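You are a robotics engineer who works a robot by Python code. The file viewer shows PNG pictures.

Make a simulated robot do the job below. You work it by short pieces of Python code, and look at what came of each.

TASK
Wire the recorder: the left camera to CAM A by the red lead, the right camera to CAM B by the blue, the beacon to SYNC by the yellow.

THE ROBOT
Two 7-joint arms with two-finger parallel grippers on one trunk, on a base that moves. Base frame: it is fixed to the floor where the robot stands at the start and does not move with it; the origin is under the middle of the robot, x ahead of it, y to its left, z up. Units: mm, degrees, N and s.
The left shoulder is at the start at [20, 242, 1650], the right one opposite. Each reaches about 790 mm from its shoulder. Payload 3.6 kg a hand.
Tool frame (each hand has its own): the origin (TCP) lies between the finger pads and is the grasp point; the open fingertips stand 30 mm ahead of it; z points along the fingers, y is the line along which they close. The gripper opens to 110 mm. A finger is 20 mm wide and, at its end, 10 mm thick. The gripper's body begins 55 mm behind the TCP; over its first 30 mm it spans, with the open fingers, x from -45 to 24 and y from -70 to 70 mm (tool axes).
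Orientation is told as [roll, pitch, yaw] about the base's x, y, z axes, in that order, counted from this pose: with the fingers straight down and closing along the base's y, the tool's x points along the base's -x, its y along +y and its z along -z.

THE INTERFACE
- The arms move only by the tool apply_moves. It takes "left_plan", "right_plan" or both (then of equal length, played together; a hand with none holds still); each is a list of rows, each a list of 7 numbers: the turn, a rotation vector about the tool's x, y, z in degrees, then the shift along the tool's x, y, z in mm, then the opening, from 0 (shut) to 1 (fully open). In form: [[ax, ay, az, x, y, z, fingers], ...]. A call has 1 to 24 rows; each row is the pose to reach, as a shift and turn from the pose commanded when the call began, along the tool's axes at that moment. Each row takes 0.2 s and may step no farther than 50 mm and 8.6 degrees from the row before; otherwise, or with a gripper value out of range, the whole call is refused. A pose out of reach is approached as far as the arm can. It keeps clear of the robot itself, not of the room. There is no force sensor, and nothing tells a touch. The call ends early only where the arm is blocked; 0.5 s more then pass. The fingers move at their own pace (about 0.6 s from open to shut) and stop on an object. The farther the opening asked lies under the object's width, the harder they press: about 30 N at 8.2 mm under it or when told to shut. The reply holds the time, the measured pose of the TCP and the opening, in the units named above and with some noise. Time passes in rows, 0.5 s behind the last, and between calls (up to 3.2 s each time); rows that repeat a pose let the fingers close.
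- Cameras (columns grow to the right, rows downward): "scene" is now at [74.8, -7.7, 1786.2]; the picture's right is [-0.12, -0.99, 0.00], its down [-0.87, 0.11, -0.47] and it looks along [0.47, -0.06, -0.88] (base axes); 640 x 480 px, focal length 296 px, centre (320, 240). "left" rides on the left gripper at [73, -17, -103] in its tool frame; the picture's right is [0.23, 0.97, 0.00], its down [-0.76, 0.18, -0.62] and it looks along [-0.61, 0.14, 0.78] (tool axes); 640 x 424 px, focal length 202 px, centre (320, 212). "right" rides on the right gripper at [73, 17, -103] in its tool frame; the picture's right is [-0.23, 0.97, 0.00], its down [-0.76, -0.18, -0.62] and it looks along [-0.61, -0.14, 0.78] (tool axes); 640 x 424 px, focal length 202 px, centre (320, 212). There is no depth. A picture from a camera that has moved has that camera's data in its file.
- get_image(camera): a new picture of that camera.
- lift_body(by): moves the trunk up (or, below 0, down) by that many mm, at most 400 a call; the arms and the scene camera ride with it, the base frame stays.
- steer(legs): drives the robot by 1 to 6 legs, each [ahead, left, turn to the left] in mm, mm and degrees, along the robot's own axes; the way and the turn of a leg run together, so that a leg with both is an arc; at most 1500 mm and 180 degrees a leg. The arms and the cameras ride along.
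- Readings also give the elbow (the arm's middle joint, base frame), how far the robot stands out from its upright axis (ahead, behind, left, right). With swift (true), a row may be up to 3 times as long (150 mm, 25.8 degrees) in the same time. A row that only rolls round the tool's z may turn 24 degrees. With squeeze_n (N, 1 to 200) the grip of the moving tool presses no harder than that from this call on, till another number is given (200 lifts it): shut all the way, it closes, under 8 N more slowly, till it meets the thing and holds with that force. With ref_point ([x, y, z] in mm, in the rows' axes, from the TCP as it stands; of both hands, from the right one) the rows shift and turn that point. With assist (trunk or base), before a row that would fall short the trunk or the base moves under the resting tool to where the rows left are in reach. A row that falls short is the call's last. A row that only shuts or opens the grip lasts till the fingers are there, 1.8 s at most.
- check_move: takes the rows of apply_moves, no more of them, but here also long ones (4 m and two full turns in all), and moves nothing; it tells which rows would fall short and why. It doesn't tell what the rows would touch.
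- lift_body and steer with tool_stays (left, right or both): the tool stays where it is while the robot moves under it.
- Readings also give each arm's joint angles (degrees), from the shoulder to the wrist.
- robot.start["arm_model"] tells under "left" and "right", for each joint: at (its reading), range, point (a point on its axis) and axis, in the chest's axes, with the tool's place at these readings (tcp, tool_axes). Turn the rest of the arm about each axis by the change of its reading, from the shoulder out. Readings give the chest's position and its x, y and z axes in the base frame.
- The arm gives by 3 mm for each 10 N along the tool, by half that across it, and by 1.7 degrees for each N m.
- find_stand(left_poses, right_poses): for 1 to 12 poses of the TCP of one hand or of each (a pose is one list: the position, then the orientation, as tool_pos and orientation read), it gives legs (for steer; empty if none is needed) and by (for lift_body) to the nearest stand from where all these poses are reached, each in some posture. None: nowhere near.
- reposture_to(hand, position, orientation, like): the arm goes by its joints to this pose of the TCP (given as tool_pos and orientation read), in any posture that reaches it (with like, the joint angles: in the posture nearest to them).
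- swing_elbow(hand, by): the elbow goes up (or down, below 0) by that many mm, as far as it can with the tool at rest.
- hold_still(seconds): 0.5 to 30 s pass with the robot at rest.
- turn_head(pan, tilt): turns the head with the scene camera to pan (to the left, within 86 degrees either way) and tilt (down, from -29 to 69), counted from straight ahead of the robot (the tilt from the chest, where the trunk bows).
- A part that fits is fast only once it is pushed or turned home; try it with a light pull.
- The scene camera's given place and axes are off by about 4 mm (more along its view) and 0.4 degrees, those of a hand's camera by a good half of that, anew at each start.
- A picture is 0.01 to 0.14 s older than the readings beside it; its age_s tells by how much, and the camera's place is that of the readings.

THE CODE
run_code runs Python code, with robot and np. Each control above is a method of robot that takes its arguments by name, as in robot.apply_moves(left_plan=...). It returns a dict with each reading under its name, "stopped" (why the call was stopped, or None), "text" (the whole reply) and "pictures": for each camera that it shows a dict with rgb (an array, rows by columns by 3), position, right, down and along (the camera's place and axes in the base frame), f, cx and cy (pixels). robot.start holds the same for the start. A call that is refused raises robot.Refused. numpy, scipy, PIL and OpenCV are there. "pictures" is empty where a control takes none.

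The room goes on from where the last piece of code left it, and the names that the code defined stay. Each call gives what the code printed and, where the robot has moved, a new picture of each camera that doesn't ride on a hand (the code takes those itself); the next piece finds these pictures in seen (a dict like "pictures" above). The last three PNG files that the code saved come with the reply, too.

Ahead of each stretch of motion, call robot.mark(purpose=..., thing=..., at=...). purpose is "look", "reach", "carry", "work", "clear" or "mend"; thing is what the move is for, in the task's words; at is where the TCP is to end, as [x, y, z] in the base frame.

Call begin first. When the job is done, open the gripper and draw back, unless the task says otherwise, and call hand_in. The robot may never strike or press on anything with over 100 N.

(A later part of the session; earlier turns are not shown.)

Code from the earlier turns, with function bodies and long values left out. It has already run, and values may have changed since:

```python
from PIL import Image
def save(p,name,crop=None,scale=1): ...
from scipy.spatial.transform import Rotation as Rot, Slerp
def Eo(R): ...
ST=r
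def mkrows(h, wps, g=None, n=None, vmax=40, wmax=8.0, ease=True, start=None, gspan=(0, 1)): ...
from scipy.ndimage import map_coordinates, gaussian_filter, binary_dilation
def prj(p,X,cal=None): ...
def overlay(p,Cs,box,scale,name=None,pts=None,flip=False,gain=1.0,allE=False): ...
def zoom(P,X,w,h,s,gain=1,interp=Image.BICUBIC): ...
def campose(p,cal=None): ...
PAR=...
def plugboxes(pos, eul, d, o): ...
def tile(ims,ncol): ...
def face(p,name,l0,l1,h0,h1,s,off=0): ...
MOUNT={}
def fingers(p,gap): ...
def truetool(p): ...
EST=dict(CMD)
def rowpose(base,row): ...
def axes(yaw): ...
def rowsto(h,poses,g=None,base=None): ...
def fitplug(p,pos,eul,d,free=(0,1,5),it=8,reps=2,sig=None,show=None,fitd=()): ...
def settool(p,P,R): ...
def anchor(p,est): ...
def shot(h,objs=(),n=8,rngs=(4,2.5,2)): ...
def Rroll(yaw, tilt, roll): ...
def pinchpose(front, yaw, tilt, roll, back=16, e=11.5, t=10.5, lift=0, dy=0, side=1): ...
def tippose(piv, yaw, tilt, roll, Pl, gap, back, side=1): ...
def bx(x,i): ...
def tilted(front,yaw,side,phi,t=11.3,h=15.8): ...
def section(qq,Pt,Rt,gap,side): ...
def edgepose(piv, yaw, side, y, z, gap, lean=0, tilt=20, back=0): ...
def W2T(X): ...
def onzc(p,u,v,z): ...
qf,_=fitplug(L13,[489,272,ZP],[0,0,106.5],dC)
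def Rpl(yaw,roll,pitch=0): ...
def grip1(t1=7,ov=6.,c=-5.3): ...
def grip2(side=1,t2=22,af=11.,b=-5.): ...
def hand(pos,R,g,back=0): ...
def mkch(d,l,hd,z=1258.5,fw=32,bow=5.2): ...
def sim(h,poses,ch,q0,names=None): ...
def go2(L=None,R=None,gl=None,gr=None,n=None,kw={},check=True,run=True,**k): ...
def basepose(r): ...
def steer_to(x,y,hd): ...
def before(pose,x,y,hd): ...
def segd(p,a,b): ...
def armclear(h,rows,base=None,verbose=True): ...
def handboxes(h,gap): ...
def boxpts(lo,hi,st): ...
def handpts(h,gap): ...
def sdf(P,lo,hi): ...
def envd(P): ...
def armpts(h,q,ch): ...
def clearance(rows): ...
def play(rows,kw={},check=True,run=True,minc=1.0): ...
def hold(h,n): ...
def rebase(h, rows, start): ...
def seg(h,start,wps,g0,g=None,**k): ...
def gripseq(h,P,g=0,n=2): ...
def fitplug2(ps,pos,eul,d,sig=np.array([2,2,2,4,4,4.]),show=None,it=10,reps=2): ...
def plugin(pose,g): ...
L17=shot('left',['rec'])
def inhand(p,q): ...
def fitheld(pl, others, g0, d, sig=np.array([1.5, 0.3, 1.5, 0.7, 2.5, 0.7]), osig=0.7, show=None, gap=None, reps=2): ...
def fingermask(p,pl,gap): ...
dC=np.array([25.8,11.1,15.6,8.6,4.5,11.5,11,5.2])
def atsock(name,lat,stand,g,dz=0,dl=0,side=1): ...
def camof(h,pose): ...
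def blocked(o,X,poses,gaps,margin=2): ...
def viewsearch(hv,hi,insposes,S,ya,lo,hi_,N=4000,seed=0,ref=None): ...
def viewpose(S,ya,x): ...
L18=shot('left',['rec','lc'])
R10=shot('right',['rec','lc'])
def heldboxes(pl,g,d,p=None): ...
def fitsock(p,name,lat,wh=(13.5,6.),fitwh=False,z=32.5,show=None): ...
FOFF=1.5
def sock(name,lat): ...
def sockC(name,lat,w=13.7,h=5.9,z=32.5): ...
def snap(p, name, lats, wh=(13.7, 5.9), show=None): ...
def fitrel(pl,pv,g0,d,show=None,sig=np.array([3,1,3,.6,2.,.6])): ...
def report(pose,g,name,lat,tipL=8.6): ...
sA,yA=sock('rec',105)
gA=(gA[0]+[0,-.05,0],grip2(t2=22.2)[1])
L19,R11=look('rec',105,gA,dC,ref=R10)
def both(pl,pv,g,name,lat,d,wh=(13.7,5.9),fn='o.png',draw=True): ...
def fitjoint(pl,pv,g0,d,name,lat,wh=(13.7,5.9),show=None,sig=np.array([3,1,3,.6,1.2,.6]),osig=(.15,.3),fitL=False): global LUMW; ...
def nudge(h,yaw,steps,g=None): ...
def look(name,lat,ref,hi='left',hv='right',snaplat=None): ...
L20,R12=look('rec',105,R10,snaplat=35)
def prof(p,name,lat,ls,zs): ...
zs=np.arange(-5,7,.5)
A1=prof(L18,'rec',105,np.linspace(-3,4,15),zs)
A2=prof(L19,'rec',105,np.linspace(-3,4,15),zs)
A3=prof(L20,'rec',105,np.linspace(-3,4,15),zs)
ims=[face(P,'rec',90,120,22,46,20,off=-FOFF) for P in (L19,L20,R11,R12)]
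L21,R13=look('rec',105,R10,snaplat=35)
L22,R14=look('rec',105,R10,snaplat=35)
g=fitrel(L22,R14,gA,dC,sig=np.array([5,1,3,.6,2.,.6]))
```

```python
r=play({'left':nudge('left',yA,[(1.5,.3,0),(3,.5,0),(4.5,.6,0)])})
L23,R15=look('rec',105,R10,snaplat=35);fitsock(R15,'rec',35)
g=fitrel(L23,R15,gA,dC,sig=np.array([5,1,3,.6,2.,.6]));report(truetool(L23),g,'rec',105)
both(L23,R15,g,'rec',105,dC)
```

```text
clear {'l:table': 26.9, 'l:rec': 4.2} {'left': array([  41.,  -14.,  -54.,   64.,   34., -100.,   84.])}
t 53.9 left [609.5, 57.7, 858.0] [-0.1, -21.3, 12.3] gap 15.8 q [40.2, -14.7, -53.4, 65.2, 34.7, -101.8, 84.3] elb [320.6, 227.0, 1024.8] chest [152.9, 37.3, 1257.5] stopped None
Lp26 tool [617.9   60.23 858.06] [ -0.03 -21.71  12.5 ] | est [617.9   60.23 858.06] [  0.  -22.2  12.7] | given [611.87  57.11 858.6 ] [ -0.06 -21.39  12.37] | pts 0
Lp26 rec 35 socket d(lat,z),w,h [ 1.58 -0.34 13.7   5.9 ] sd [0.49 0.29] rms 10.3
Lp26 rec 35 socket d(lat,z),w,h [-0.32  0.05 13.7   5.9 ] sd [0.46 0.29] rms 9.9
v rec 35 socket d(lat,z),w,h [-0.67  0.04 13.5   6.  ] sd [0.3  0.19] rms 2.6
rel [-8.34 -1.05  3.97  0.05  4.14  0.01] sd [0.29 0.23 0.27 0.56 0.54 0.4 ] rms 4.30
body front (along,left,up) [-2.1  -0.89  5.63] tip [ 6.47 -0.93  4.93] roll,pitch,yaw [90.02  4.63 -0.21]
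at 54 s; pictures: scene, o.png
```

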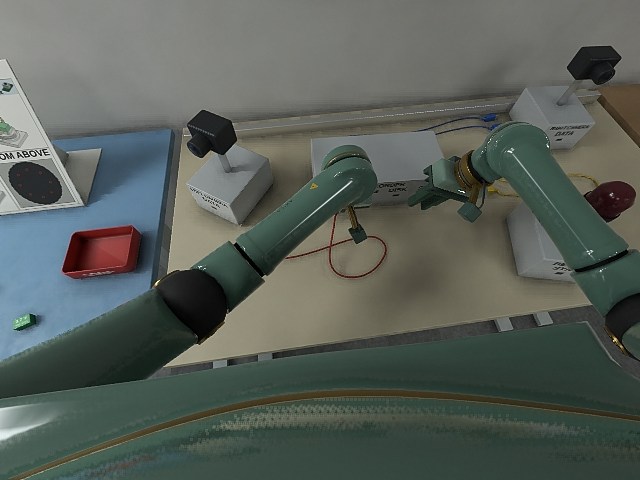

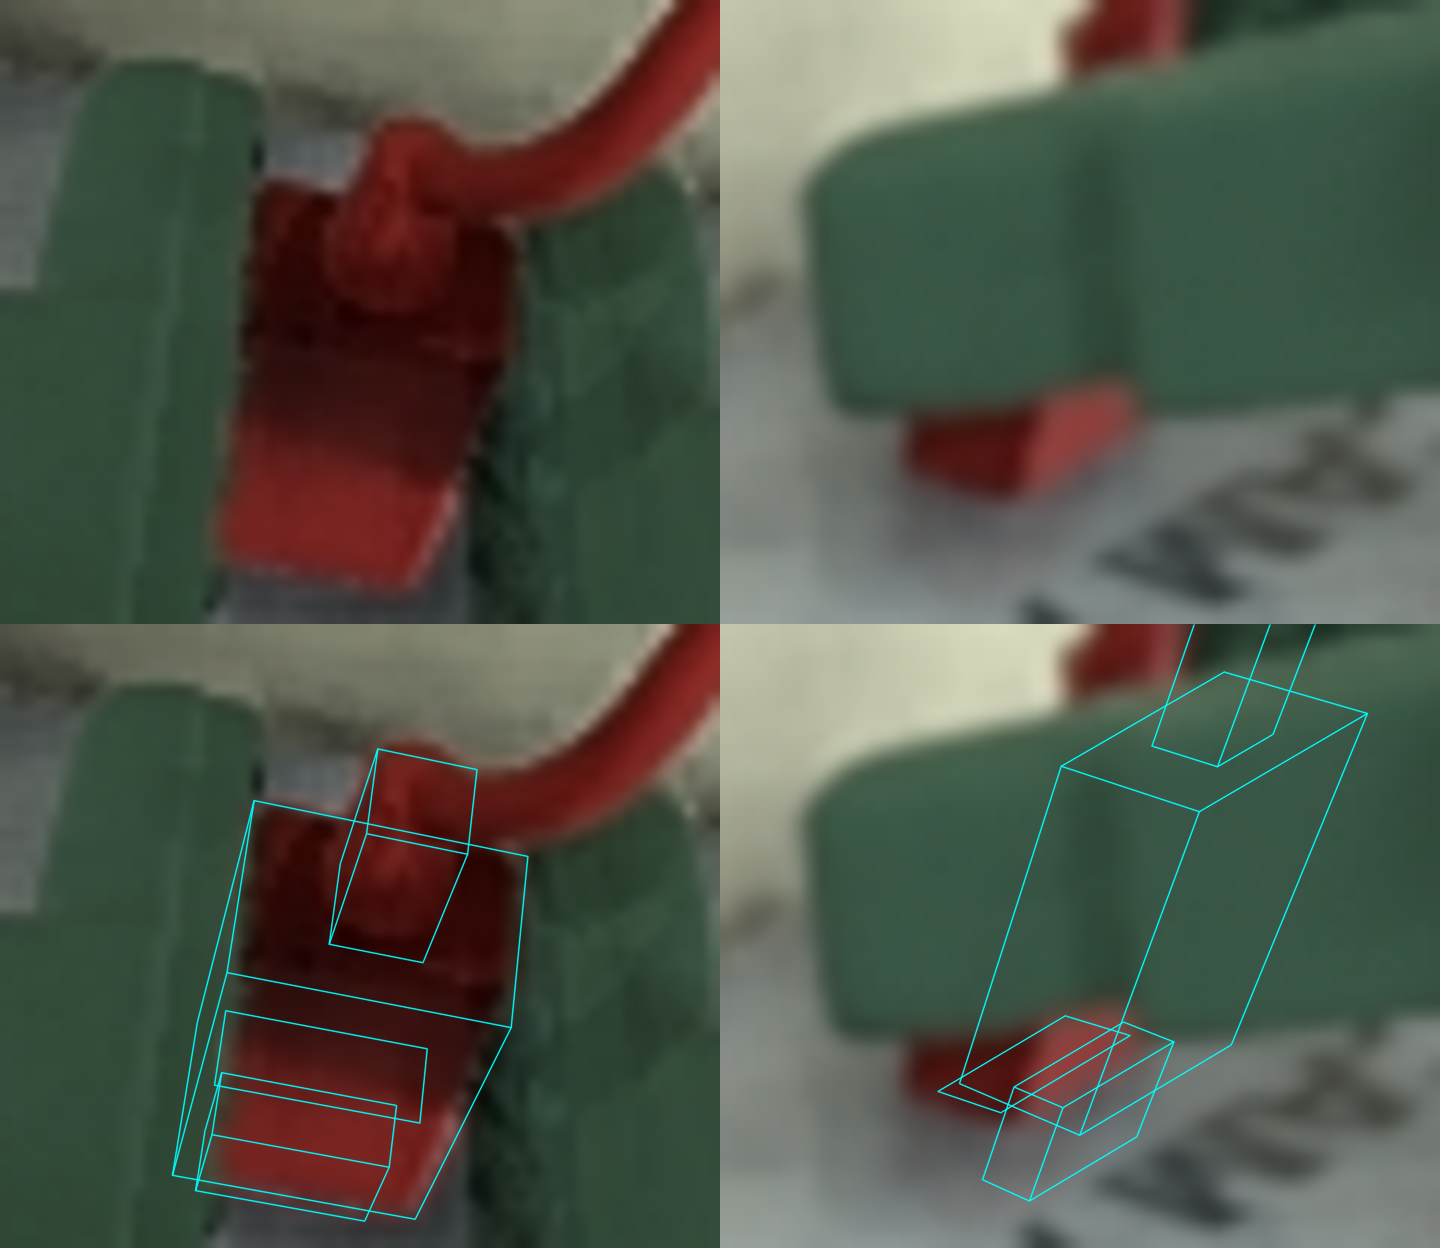

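```python
def relook(pl,pv,prev,name,lat,g,d,snaplat,wh=(13.7,5.9),vsn=None):
    Pt,Rt=truetool(prev);a,l=axes(PAR[name][2]);Rg=pl['given'][1]@MOUNT[pl['cam']][1].T
    settool(pl,Pt,Rg)
    for i in range(2): snap(pl,name,[snaplat],wh=wh)
    g_=fitrel(pl,pv,g,d,sig=np.array([5,1,3,.6,2.,.6]));report(truetool(pl),g_,name,lat);both(pl,pv,g_,name,lat,d,wh);return g_
x=fitsock(R15,'rec',35);R15['position']=R15['position']-(axes(yA)[1]*(x[0]-.48)+[0,0,x[1]+.37])
g=relook(L23,R15,L22,'rec',105,gA,dC,35)
```

```text
v rec 35 socket d(lat,z),w,h [-0.67  0.04 13.5   6.  ] sd [0.3  0.19] rms 2.6
Lp26 rec 35 socket d(lat,z),w,h [-0.36 -0.87 13.7   5.9 ] sd [0.12 0.08] rms 1.4
Lp26 rec 35 socket d(lat,z),w,h [ 0.   0.  13.7  5.9] sd [0.12 0.08] rms 1.5
rel [-1.64 -0.23  0.37  0.05  0.91  0.14] sd [0.25 0.24 0.26 0.57 0.47 0.4 ] rms 4.21
body front (along,left,up) [-0.99 -0.69  0.24] tip [ 7.61 -0.72 -0.02] roll,pitch,yaw [90.    1.72 -0.22]
at 54 s; pictures: o.png
```

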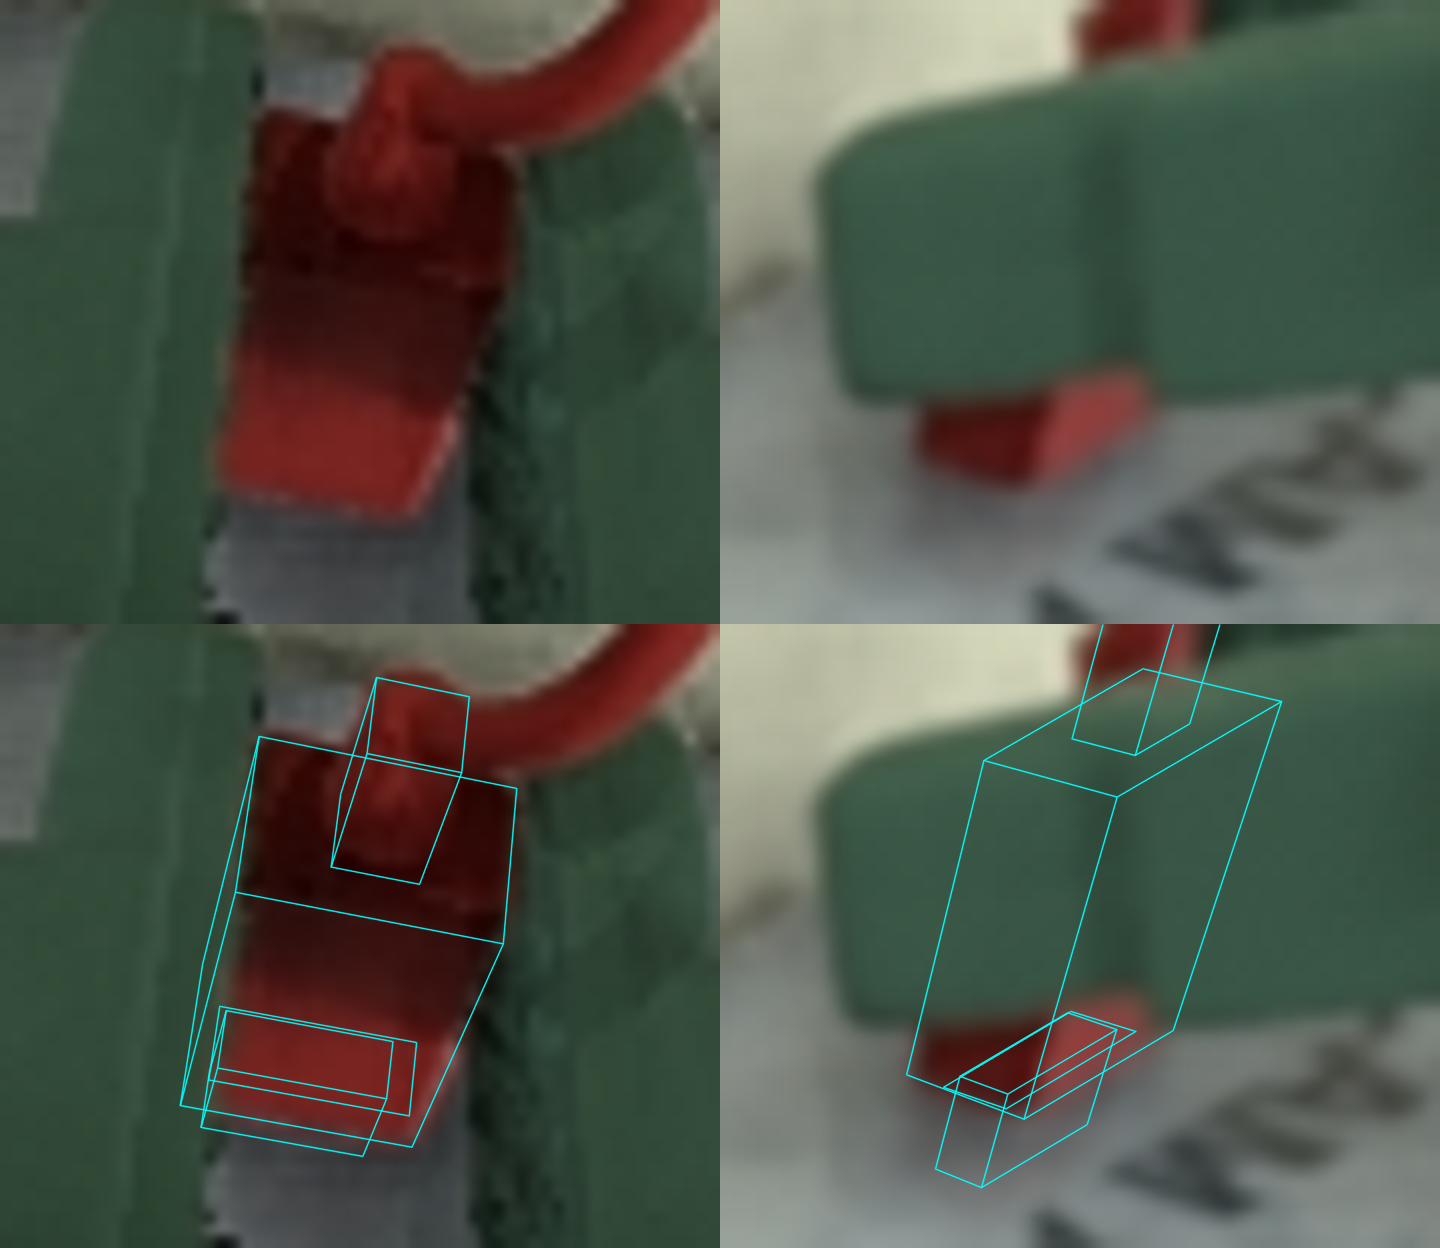

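```python
robot.mark(purpose='work',thing='red lead in CAM A: light pull',at=[float(v) for v in truetool(L23)[0]])
r=play({'left':nudge('left',yA,[(-4,-.8,0),(-8,-1.7,0),(-11,-2,0)])},minc=-5)
L24,R16=look('rec',105,R10)
def vsnap(pv,name,lat,ref):
    x=fitsock(pv,name,lat);pv['position']=pv['position']-(axes(PAR[name][2])[1]*(x[0]-ref[0])+[0,0,x[1]-ref[1]])
vsnap(R16,'rec',35,(.48,-.37))
g=relook(L24,R16,L23,'rec',105,gA,dC,35)
```

```text
clear {'l:table': 26.9, 'l:rec': 8.2} {'left': array([  40.,  -15.,  -54.,   66.,   34., -102.,   85.])}
t 54.7 left [609.6, 57.3, 857.5] [-0.2, -22.4, 12.5] gap 15.8 q [39.1, -14.2, -54.0, 67.2, 33.4, -102.0, 85.1] elb [314.0, 227.6, 1018.6] chest [158.3, 38.4, 1258.5] stopped None
Lp27 tool [607.61  55.86 858.06] [ -0.02 -22.35  12.58] | est [607.61  55.86 858.06] [  0.  -22.2  12.7] | given [610.71  57.84 856.96] [ -0.04 -22.45  12.5 ] | pts 0
v rec 35 socket d(lat,z),w,h [ 1.77 -0.83 13.5   6.  ] sd [0.3  0.19] rms 2.5
Lp27 rec 35 socket d(lat,z),w,h [ 0.28  0.93 13.7   5.9 ] sd [0.12 0.08] rms 1.8
Lp27 rec 35 socket d(lat,z),w,h [-0.   0.  13.7  5.9] sd [0.12 0.08] rms 1.7
rel [-2.56 -0.29  1.1  -0.07  0.98  0.12] sd [0.23 0.22 0.23 0.56 0.43 0.39] rms 4.35
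body front (along,left,up) [-2.01 -0.78  0.81] tip [ 6.59 -0.79  0.7 ] roll,pitch,yaw [89.9   0.73 -0.1 ]
at 55 s; pictures: scene, o.png
```

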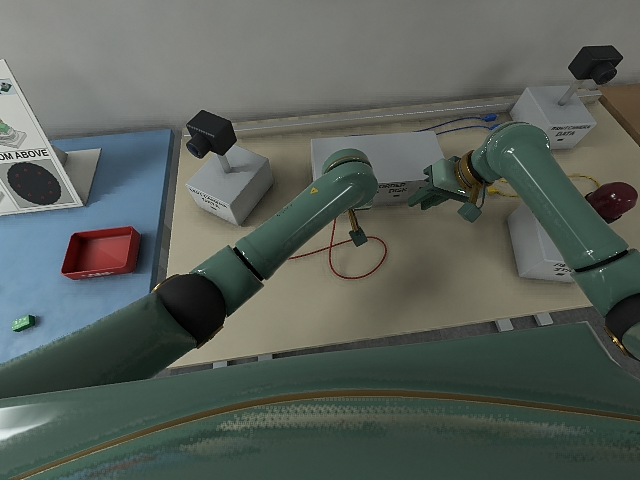

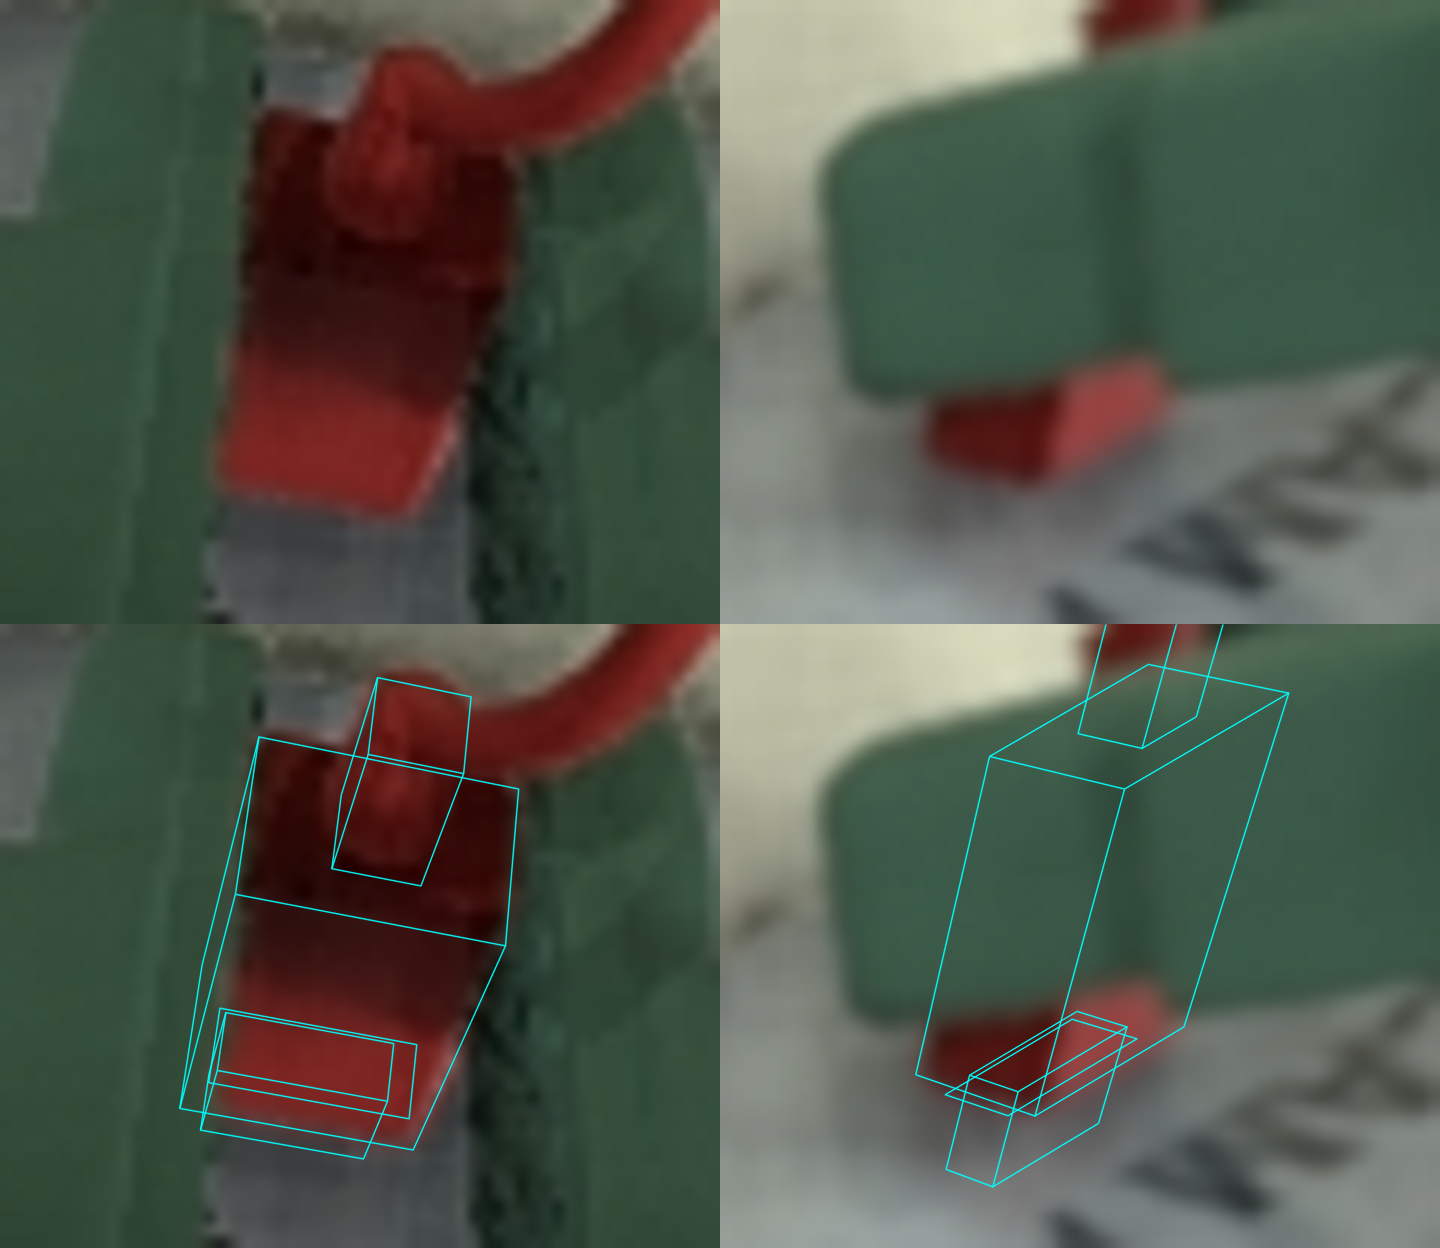

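```python
sh=[];qf2,_=fitplug(L17,qf[:3],qf[3:],dC)
EST['right']=truetool(R10)
Pl=(EST['left'][0]+axes(yA)[0]*2.5,Eo(EST['left'][1]))
Lw=(np.array([430,470,960.]),[-30,-15,20])
G1=grip1(ov=6.5,t1=8)
hov=hand(qf[:3],Rpl(106.5,0),G1,back=22)
ll=rowsto('left',[Pl],g=27/110)*2+seg('left',Pl,[(Pl[0]+[0,0,32],Pl[1]),(Pl[0]+[-60,80,85],Pl[1]+[-8,2,2]),Lw],27/110,25/110,n=16)
Pr=(EST['right'][0],Eo(EST['right'][1]))
rr=hold('right',5)+mkrows('right',[(np.array([545,40,930.]),[10,-8,55]),(hov[0]+[5,-20,45],hov[1]+[0,0,-5]),hov],start=EST['right'],n=18)
ll+=[ll[-1]]*(len(rr)-len(ll))
play({'left':ll,'right':rr},run=False)
def maxstep(rows):
    P=np.vstack([np.zeros(7),rows]);R=Rot.from_rotvec(P[:,:3],degrees=True)
    return np.linalg.norm(np.diff(P[:,3:6],axis=0),axis=1).max(),np.degrees((R[:-1].inv()*R[1:]).magnitude()).max()
print(maxstep(ll),maxstep(rr))
```

```text
plug [487.44 271.88 807.3    0.     0.   106.02] sd [0.07 0.06 0.25] rms 4.06 
clear {'l:table': 26.9, 'l:rec': 12.7, 'r:table': 24.1, 'r:rec': 30.2, 'r:lc': 25.7, 'r:arm': 53.1} {'left': array([  10.,   26.,   21.,  112.,  111., -136.,   58.]), 'right': array([  49.,  -15.,  -65.,   60.,   70., -104.,    3.])}
23 every row is in reach
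(np.float64(35.01206438985794), np.float64(2.589714985528761)) (np.float64(31.92005795362173), np.float64(6.536011173570676))
at 55 s; pictures: scene
```

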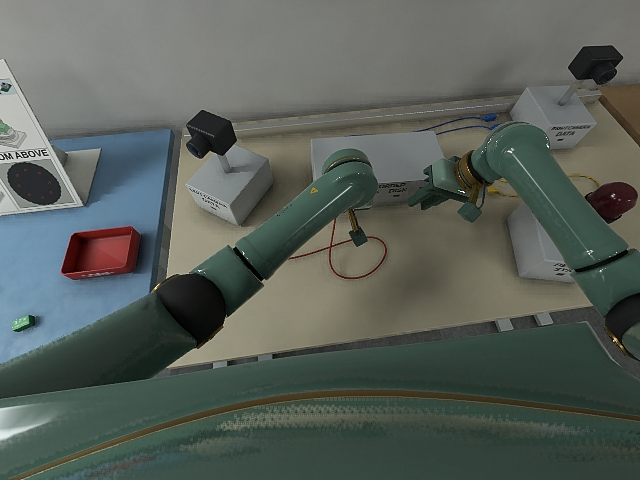

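```python
def release(h,yaw,fw=2.5,up=34,g=27/110):
    Pl=(EST[h][0]+axes(yaw)[0]*fw,Eo(EST[h][1]))
    rows=rowsto(h,[Pl],g=g)*2+seg(h,Pl,[(Pl[0]+[0,0,up],Pl[1])],g,n=2,ease=False)
    return play({h:rows},minc=-5)
robot.mark(purpose='clear',thing='red lead in CAM A',at=[float(v) for v in Pl[0]+[0,0,34]])
release('left',yA)
L25=shot('left',['rec']);R17=shot('right',['rec'])
Image.fromarray(np.hstack([zoom(P,sA-axes(yA)[0]*10,80,70,9,1.6) for P in (L25,R17)])).save('f.png')
ll=mkrows('left',[(Pl[0]+[-70,100,90],Pl[1]+[-8,2,2]),Lw],25/110,start=EST['left'],n=14)
rr=hold('right',1)+mkrows('right',[(np.array([545,40,930.]),[10,-8,55]),(hov[0]+[5,-20,45],hov[1]+[0,0,-5]),hov],start=EST['right'],n=17)
ll+=[ll[-1]]*(len(rr)-len(ll))
robot.mark(purpose='reach',thing='red lead, second plug',at=[float(v) for v in hov[0]])
r=play({'left':ll,'right':rr})
R18=shot('right',['lc']);L26=shot('left',['lc'])
sh=[];q10,_=fitplug(R18,qf[:3],qf[3:],dC,show=sh)
overlay(R18,plugboxes(q10[:3],q10[3:],dC,campose(R18)[0])+fingers(R18,24),(250,110,400,215),8,'o.png',gain=1.3);
```

```text
clear {'l:table': 26.9, 'l:rec': 12.7} {'left': array([  39.,  -16.,  -51.,   72.,   36., -111.,   87.])}
t 55.8 left [608.4, 58.6, 893.9] [-0.3, -22.4, 12.5] gap 26.8 q [39.6, -14.8, -51.3, 72.4, 36.7, -110.4, 86.8] elb [319.5, 225.7, 1025.6] chest [155.1, 37.3, 1258.4] stopped None
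Lp28 tool [609.82  58.38 893.48] [ -0.05 -22.18  12.59] | est [610.05  56.41 892.06] [  0.  -22.2  12.7] | given [610.52  59.59 891.54] [ -0.1  -22.34  12.49] | pts 155
Rp29 tool [ 637.41 -125.31  881.43] [24.21 -8.87  4.39] | est [ 636.37 -124.89  881.45] [24.19 -8.83  4.27] | given [ 636.58 -126.    880.38] [24.37 -8.9   4.43] | pts 125
clear {'l:rec': 18.6, 'r:table': 24.1, 'r:rec': 30.2, 'r:lc': 25.7, 'r:arm': 53.8} {'left': array([  10.,   26.,   20.,  111.,  110., -135.,   57.]), 'right': array([  50.,  -15.,  -65.,   59.,   70., -103.,    2.])}
t 59.9 left [429.8, 473.2, 959.7] [-30.2, -15.3, 20.0] gap 25.7 q [9.3, 27.9, 19.6, 111.1, 109.7, -132.5, 55.8] elb [123.4, 437.6, 989.0] chest [155.7, 38.3, 1258.2] stopped None
t 59.9 right [488.1, 262.8, 856.0] [-0.1, -8.0, 106.9] gap 23.7 q [48.1, -13.9, -64.0, 62.3, 69.6, -105.4, 3.3] elb [415.0, -40.2, 1047.0] chest [155.7, 38.3, 1258.2] stopped None
Rp30 tool [490.49 263.78 855.26] [ -0.15  -8.12 106.86] | est [490.62 266.85 854.82] [ -0.   -8.  106.5] | given [489.46 262.7  854.52] [ -0.13  -8.01 106.93] | pts 168
Lp31 tool [429.73 472.46 959.32] [-29.99 -15.26  20.  ] | est [430. 470. 960.] [-30. -15.  20.] | given [431.88 473.79 959.32] [-30.27 -15.38  20.03] | pts 157
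plug [489.33 272.72 807.3    0.     0.   106.45] sd [0.08 0.09 0.24] rms 3.18
at 60 s; pictures: scene, f.png, o.png
```

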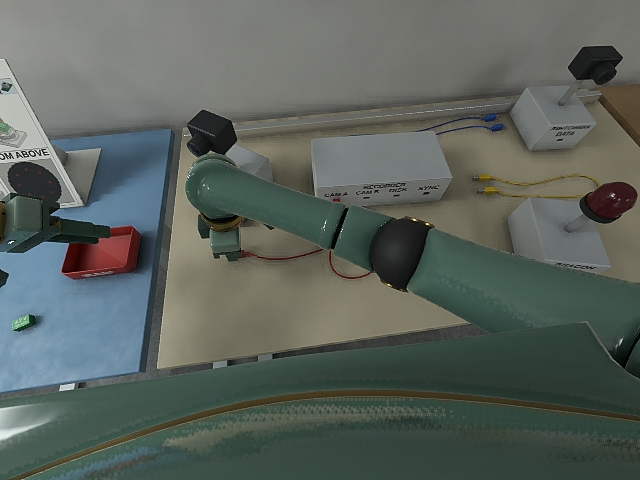

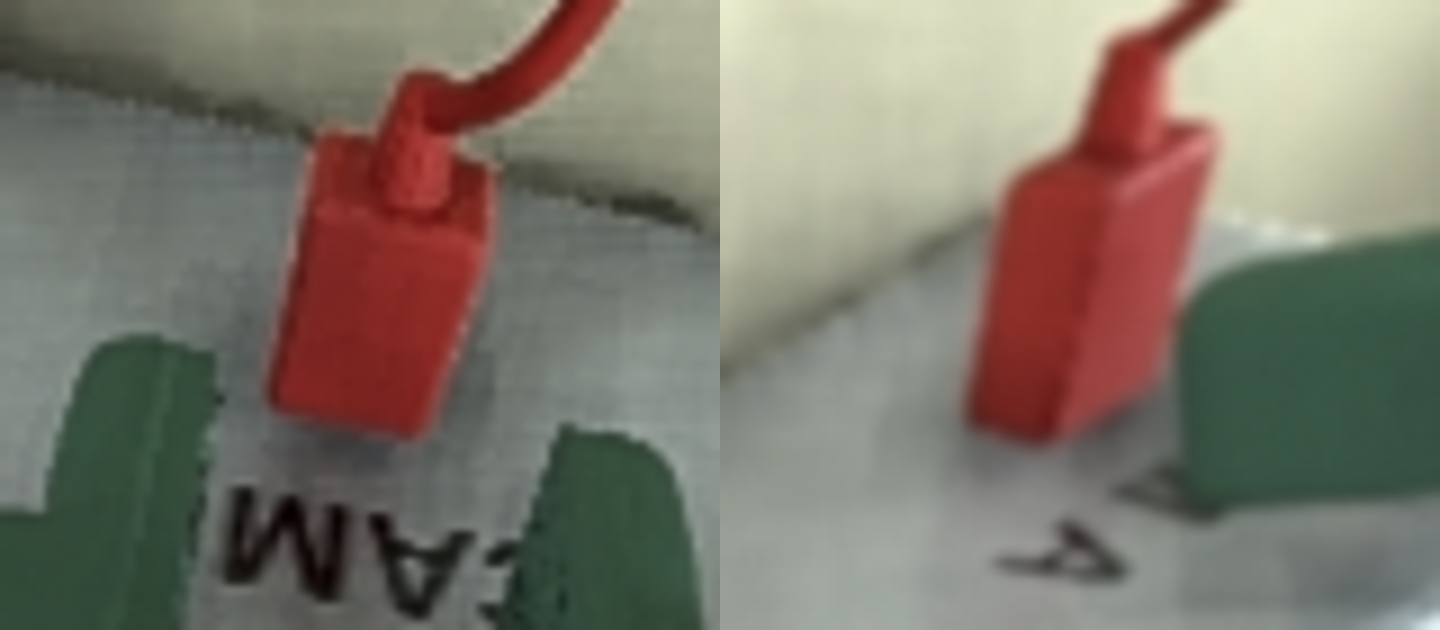

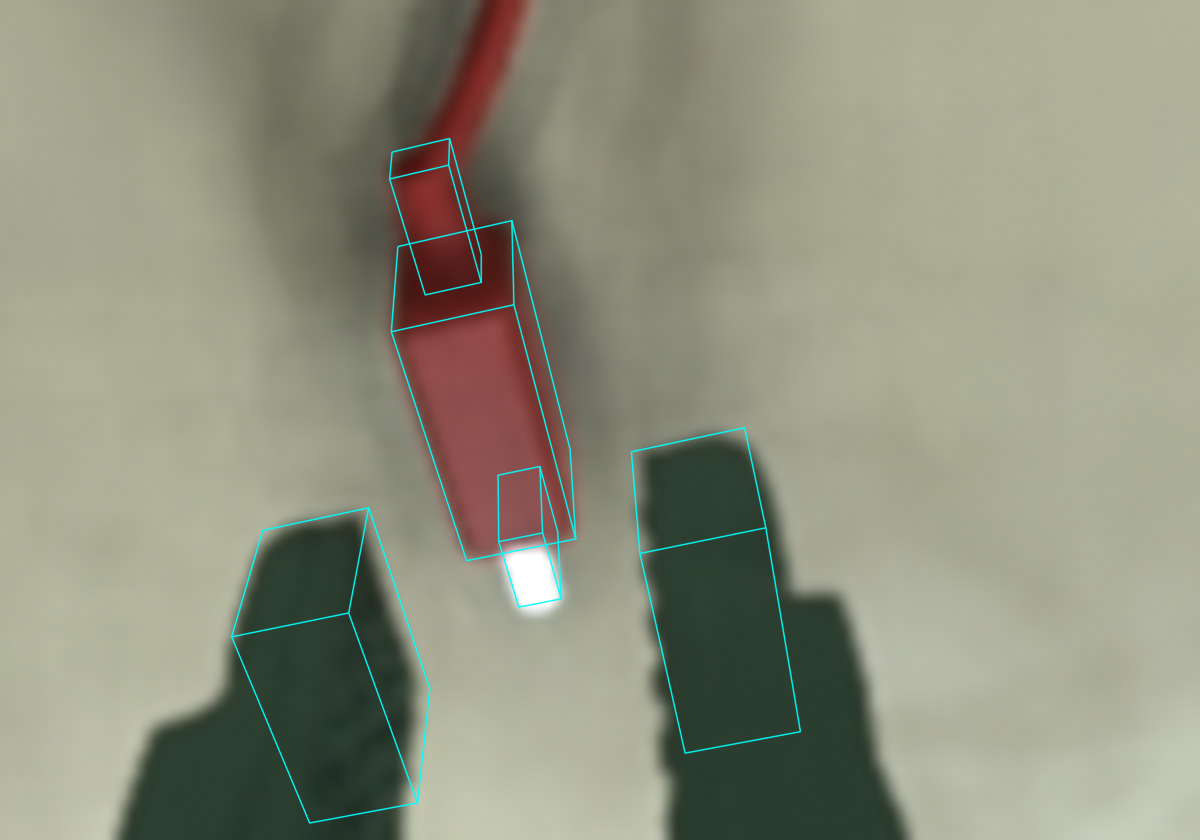

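```python
EST['right']=truetool(R18);EST['left']=truetool(L26)
G1=grip1(ov=6.0,t1=8);Pg=hand(q10[:3],Rpl(106.7,0),G1)
robot.mark(purpose='reach',thing='red lead, second plug',at=[float(v) for v in Pg[0]])
r=play({'right':gripseq('right',Pg)})
assert 9<ST['right_finger_gap']<13
R19=shot('right',['lc'])
q11,_=fitplug(R19,q10[:3],q10[3:],dC,free=(0,1))
Pt,Rt=truetool(R19);yh=Eo(Rt)[2];G1m=(Rpl(yh-1,0).T@(Pt-q11[:3]),Rpl(yh-1,0).T@Rt);print(G1m[0],Eo(G1m[1]),G1[0])
EST['right']=(Pt,Rt)
H=np.array([510,185,895.]);RH=Rpl(2,45);G2=grip2(af=13,b=-4.5);pre=hand(H,RH,G2,back=28)
rr=mkrows('right',[(Pg[0]+[-3,-5,25],Pg[1]+[2,0,-5]),hand(H,RH,G1m)],0,start=EST['right'])
n=len(rr);ll=hold('left',n-10)+mkrows('left',[pre],g=25/110,start=EST['left'],n=10)
robot.mark(purpose='carry',thing='red lead: hand the plug over to turn it flat',at=[float(v) for v in hand(H,RH,G1m)[0]])
r=play({'left':ll,'right':rr})
L27=shot('left',['rec','lc']);R20=shot('right',['rec','lc'])
def handview(pl,pr,q,d,fn='o.png'):
    ims=[]
    for P in (pl,pr):
        c=prj(P,q[:3]).astype(int)
        ims.append(overlay(P,plugboxes(q[:3],q[3:],d,campose(P)[0])+fingers(pl,ST['left_finger_gap'])+fingers(pr,ST['right_finger_gap']),(c[0]-45,c[1]-70,c[0]+55,c[1]+40),8,gain=1.6))
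    Image.fromarray(np.hstack(ims)).save(fn)
p0,e0=plugin(truetool(R20),G1m);print(p0,e0)
q12=fitplug2([L27,R20],p0,e0,dC,sig=np.array([2,2,2,1,1.5,1.5]));handview(L27,R20,q12,dC)
save(L27,'l.png',None,2)
```

```text
clear {'r:table': 2.3, 'r:lc': 12.0} {'right': array([ 49., -17., -65.,  53.,  66., -98.,  -2.])}
t 61.3 right [484.8, 269.6, 833.5] [-0.4, -7.9, 107.0] gap 11.3 q [47.7, -16.1, -65.4, 56.2, 66.1, -99.4, -0.7] elb [406.3, -30.2, 1051.3] chest [155.6, 38.2, 1258.2] stopped None
Rp32 tool [488.25 270.56 833.87] [ -0.33  -7.97 107.02] | est [489.55 271.98 833.03] [ -0.   -8.  106.7] | given [487.03 269.79 834.47] [ -0.38  -7.73 106.99] | pts 146
plug [488.37 273.   807.3    0.     0.   106.45] sd [0.07 0.09] rms 4.14 
[-2.32  0.79 26.57] [-0.33 -7.97  1.  ] [-0.77  0.   25.73]
clear {'r:table': 17.9, 'r:lc': 21.3, 'hands': 9.7} {'left': array([   2.,   -4.,    1.,  121.,   85., -121.,   51.]), 'right': array([ 16.,   4., -34., 109.,  57., -88.,  80.])}
t 65.2 left [464.2, 215.6, 926.7] [-47.2, -15.7, 17.8] gap 25.7 q [2.1, -4.8, 1.1, 120.8, 84.5, -121.6, 50.3] elb [133.6, 254.8, 944.7] chest [155.5, 38.0, 1258.5] stopped None
t 65.2 right [505.6, 167.5, 913.4] [44.9, -6.4, -3.2] gap 11.2 q [14.9, 4.0, -34.3, 109.4, 56.2, -88.5, 80.2] elb [310.3, -176.9, 951.3] chest [155.5, 38.0, 1258.5] stopped None
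Lp33 tool [466.2  216.46 927.19] [-47.05 -15.58  17.91] | est [465.36 215.79 927.33] [-47.16 -15.36  17.94] | given [466.5  216.33 926.81] [-47.27 -15.68  17.96] | pts 100
Rp34 tool [507.73 168.04 913.09] [44.93 -6.32 -3.07] | est [508.32 166.7  914.35] [45.01 -6.33 -2.95] | given [506.03 167.65 913.57] [44.85 -6.41 -3.24] | pts 109
[509.44 186.3  893.72] [44.92  0.02  1.87]
plug [508.7  185.94 894.66  43.64  -1.52   2.7 ] sd [0.1  0.12 0.18 0.48 0.4  0.26] rms 4.27
at 65 s; pictures: scene, o.png, l.png
```

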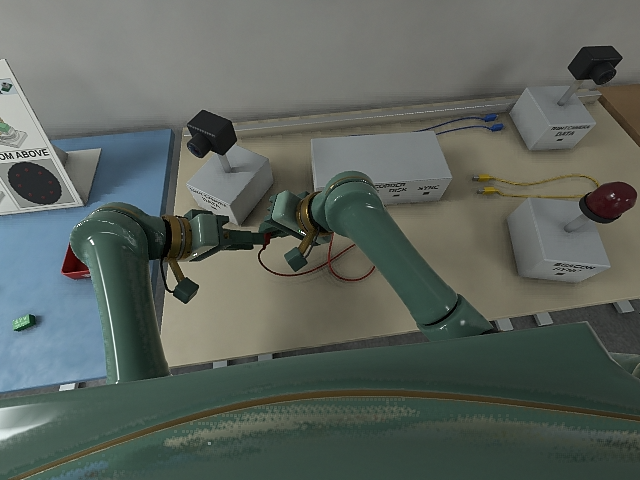

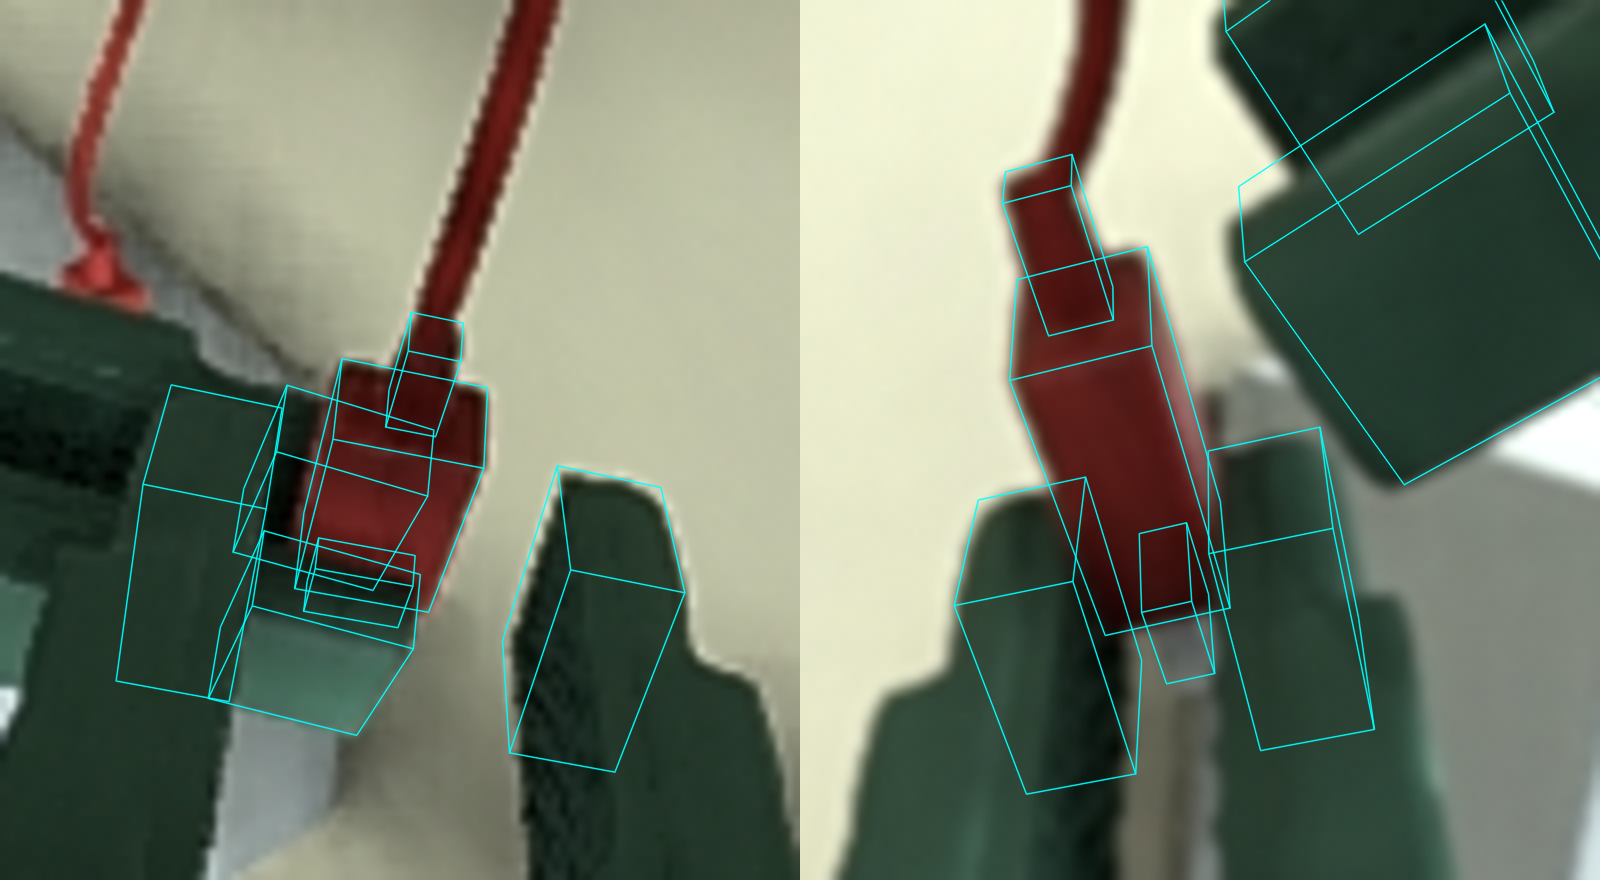

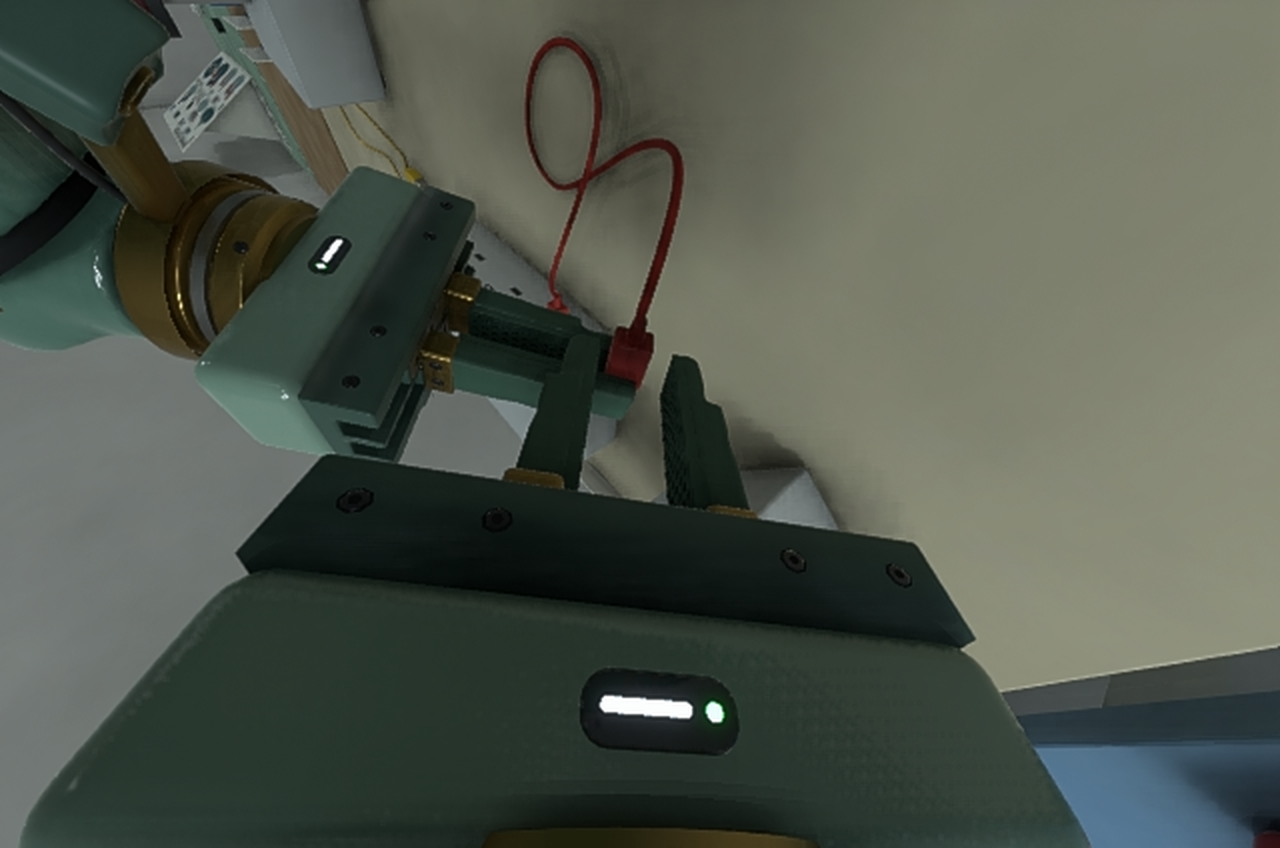

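```python
import inspect
np.set_printoptions(precision=2,suppress=True)
print(truetool(L27),truetool(R20))
qH=np.array([508.9,186,894.4,45,-0.7,2.6])
G2=grip2(af=13,b=-4.5)
print(G2)
PG=hand(qH[:3],Rpl(qH[5],qH[3],qH[4]),G2)
print(PG)
```

```text
(array([466.2 , 216.46, 927.19]), array([[-0.92, -0.02,  0.4 ],
       [-0.3 ,  0.71, -0.64],
       [-0.27, -0.71, -0.66]])) (array([507.73, 168.04, 913.09]), array([[-0.99, -0.04,  0.12],
       [ 0.05,  0.71,  0.7 ],
       [-0.11,  0.7 , -0.7 ]]))
(array([-33.05,  19.76,   0.  ]), array([[-0.93,  0.  ,  0.37],
       [-0.37,  0.  , -0.93],
       [-0.  , -1.  , -0.  ]]))
(array([475.09, 198.45, 907.97]), array([-47.36, -16.03,  18.6 ]))
at 65 s; pictures: none, as the robot has not moved
```

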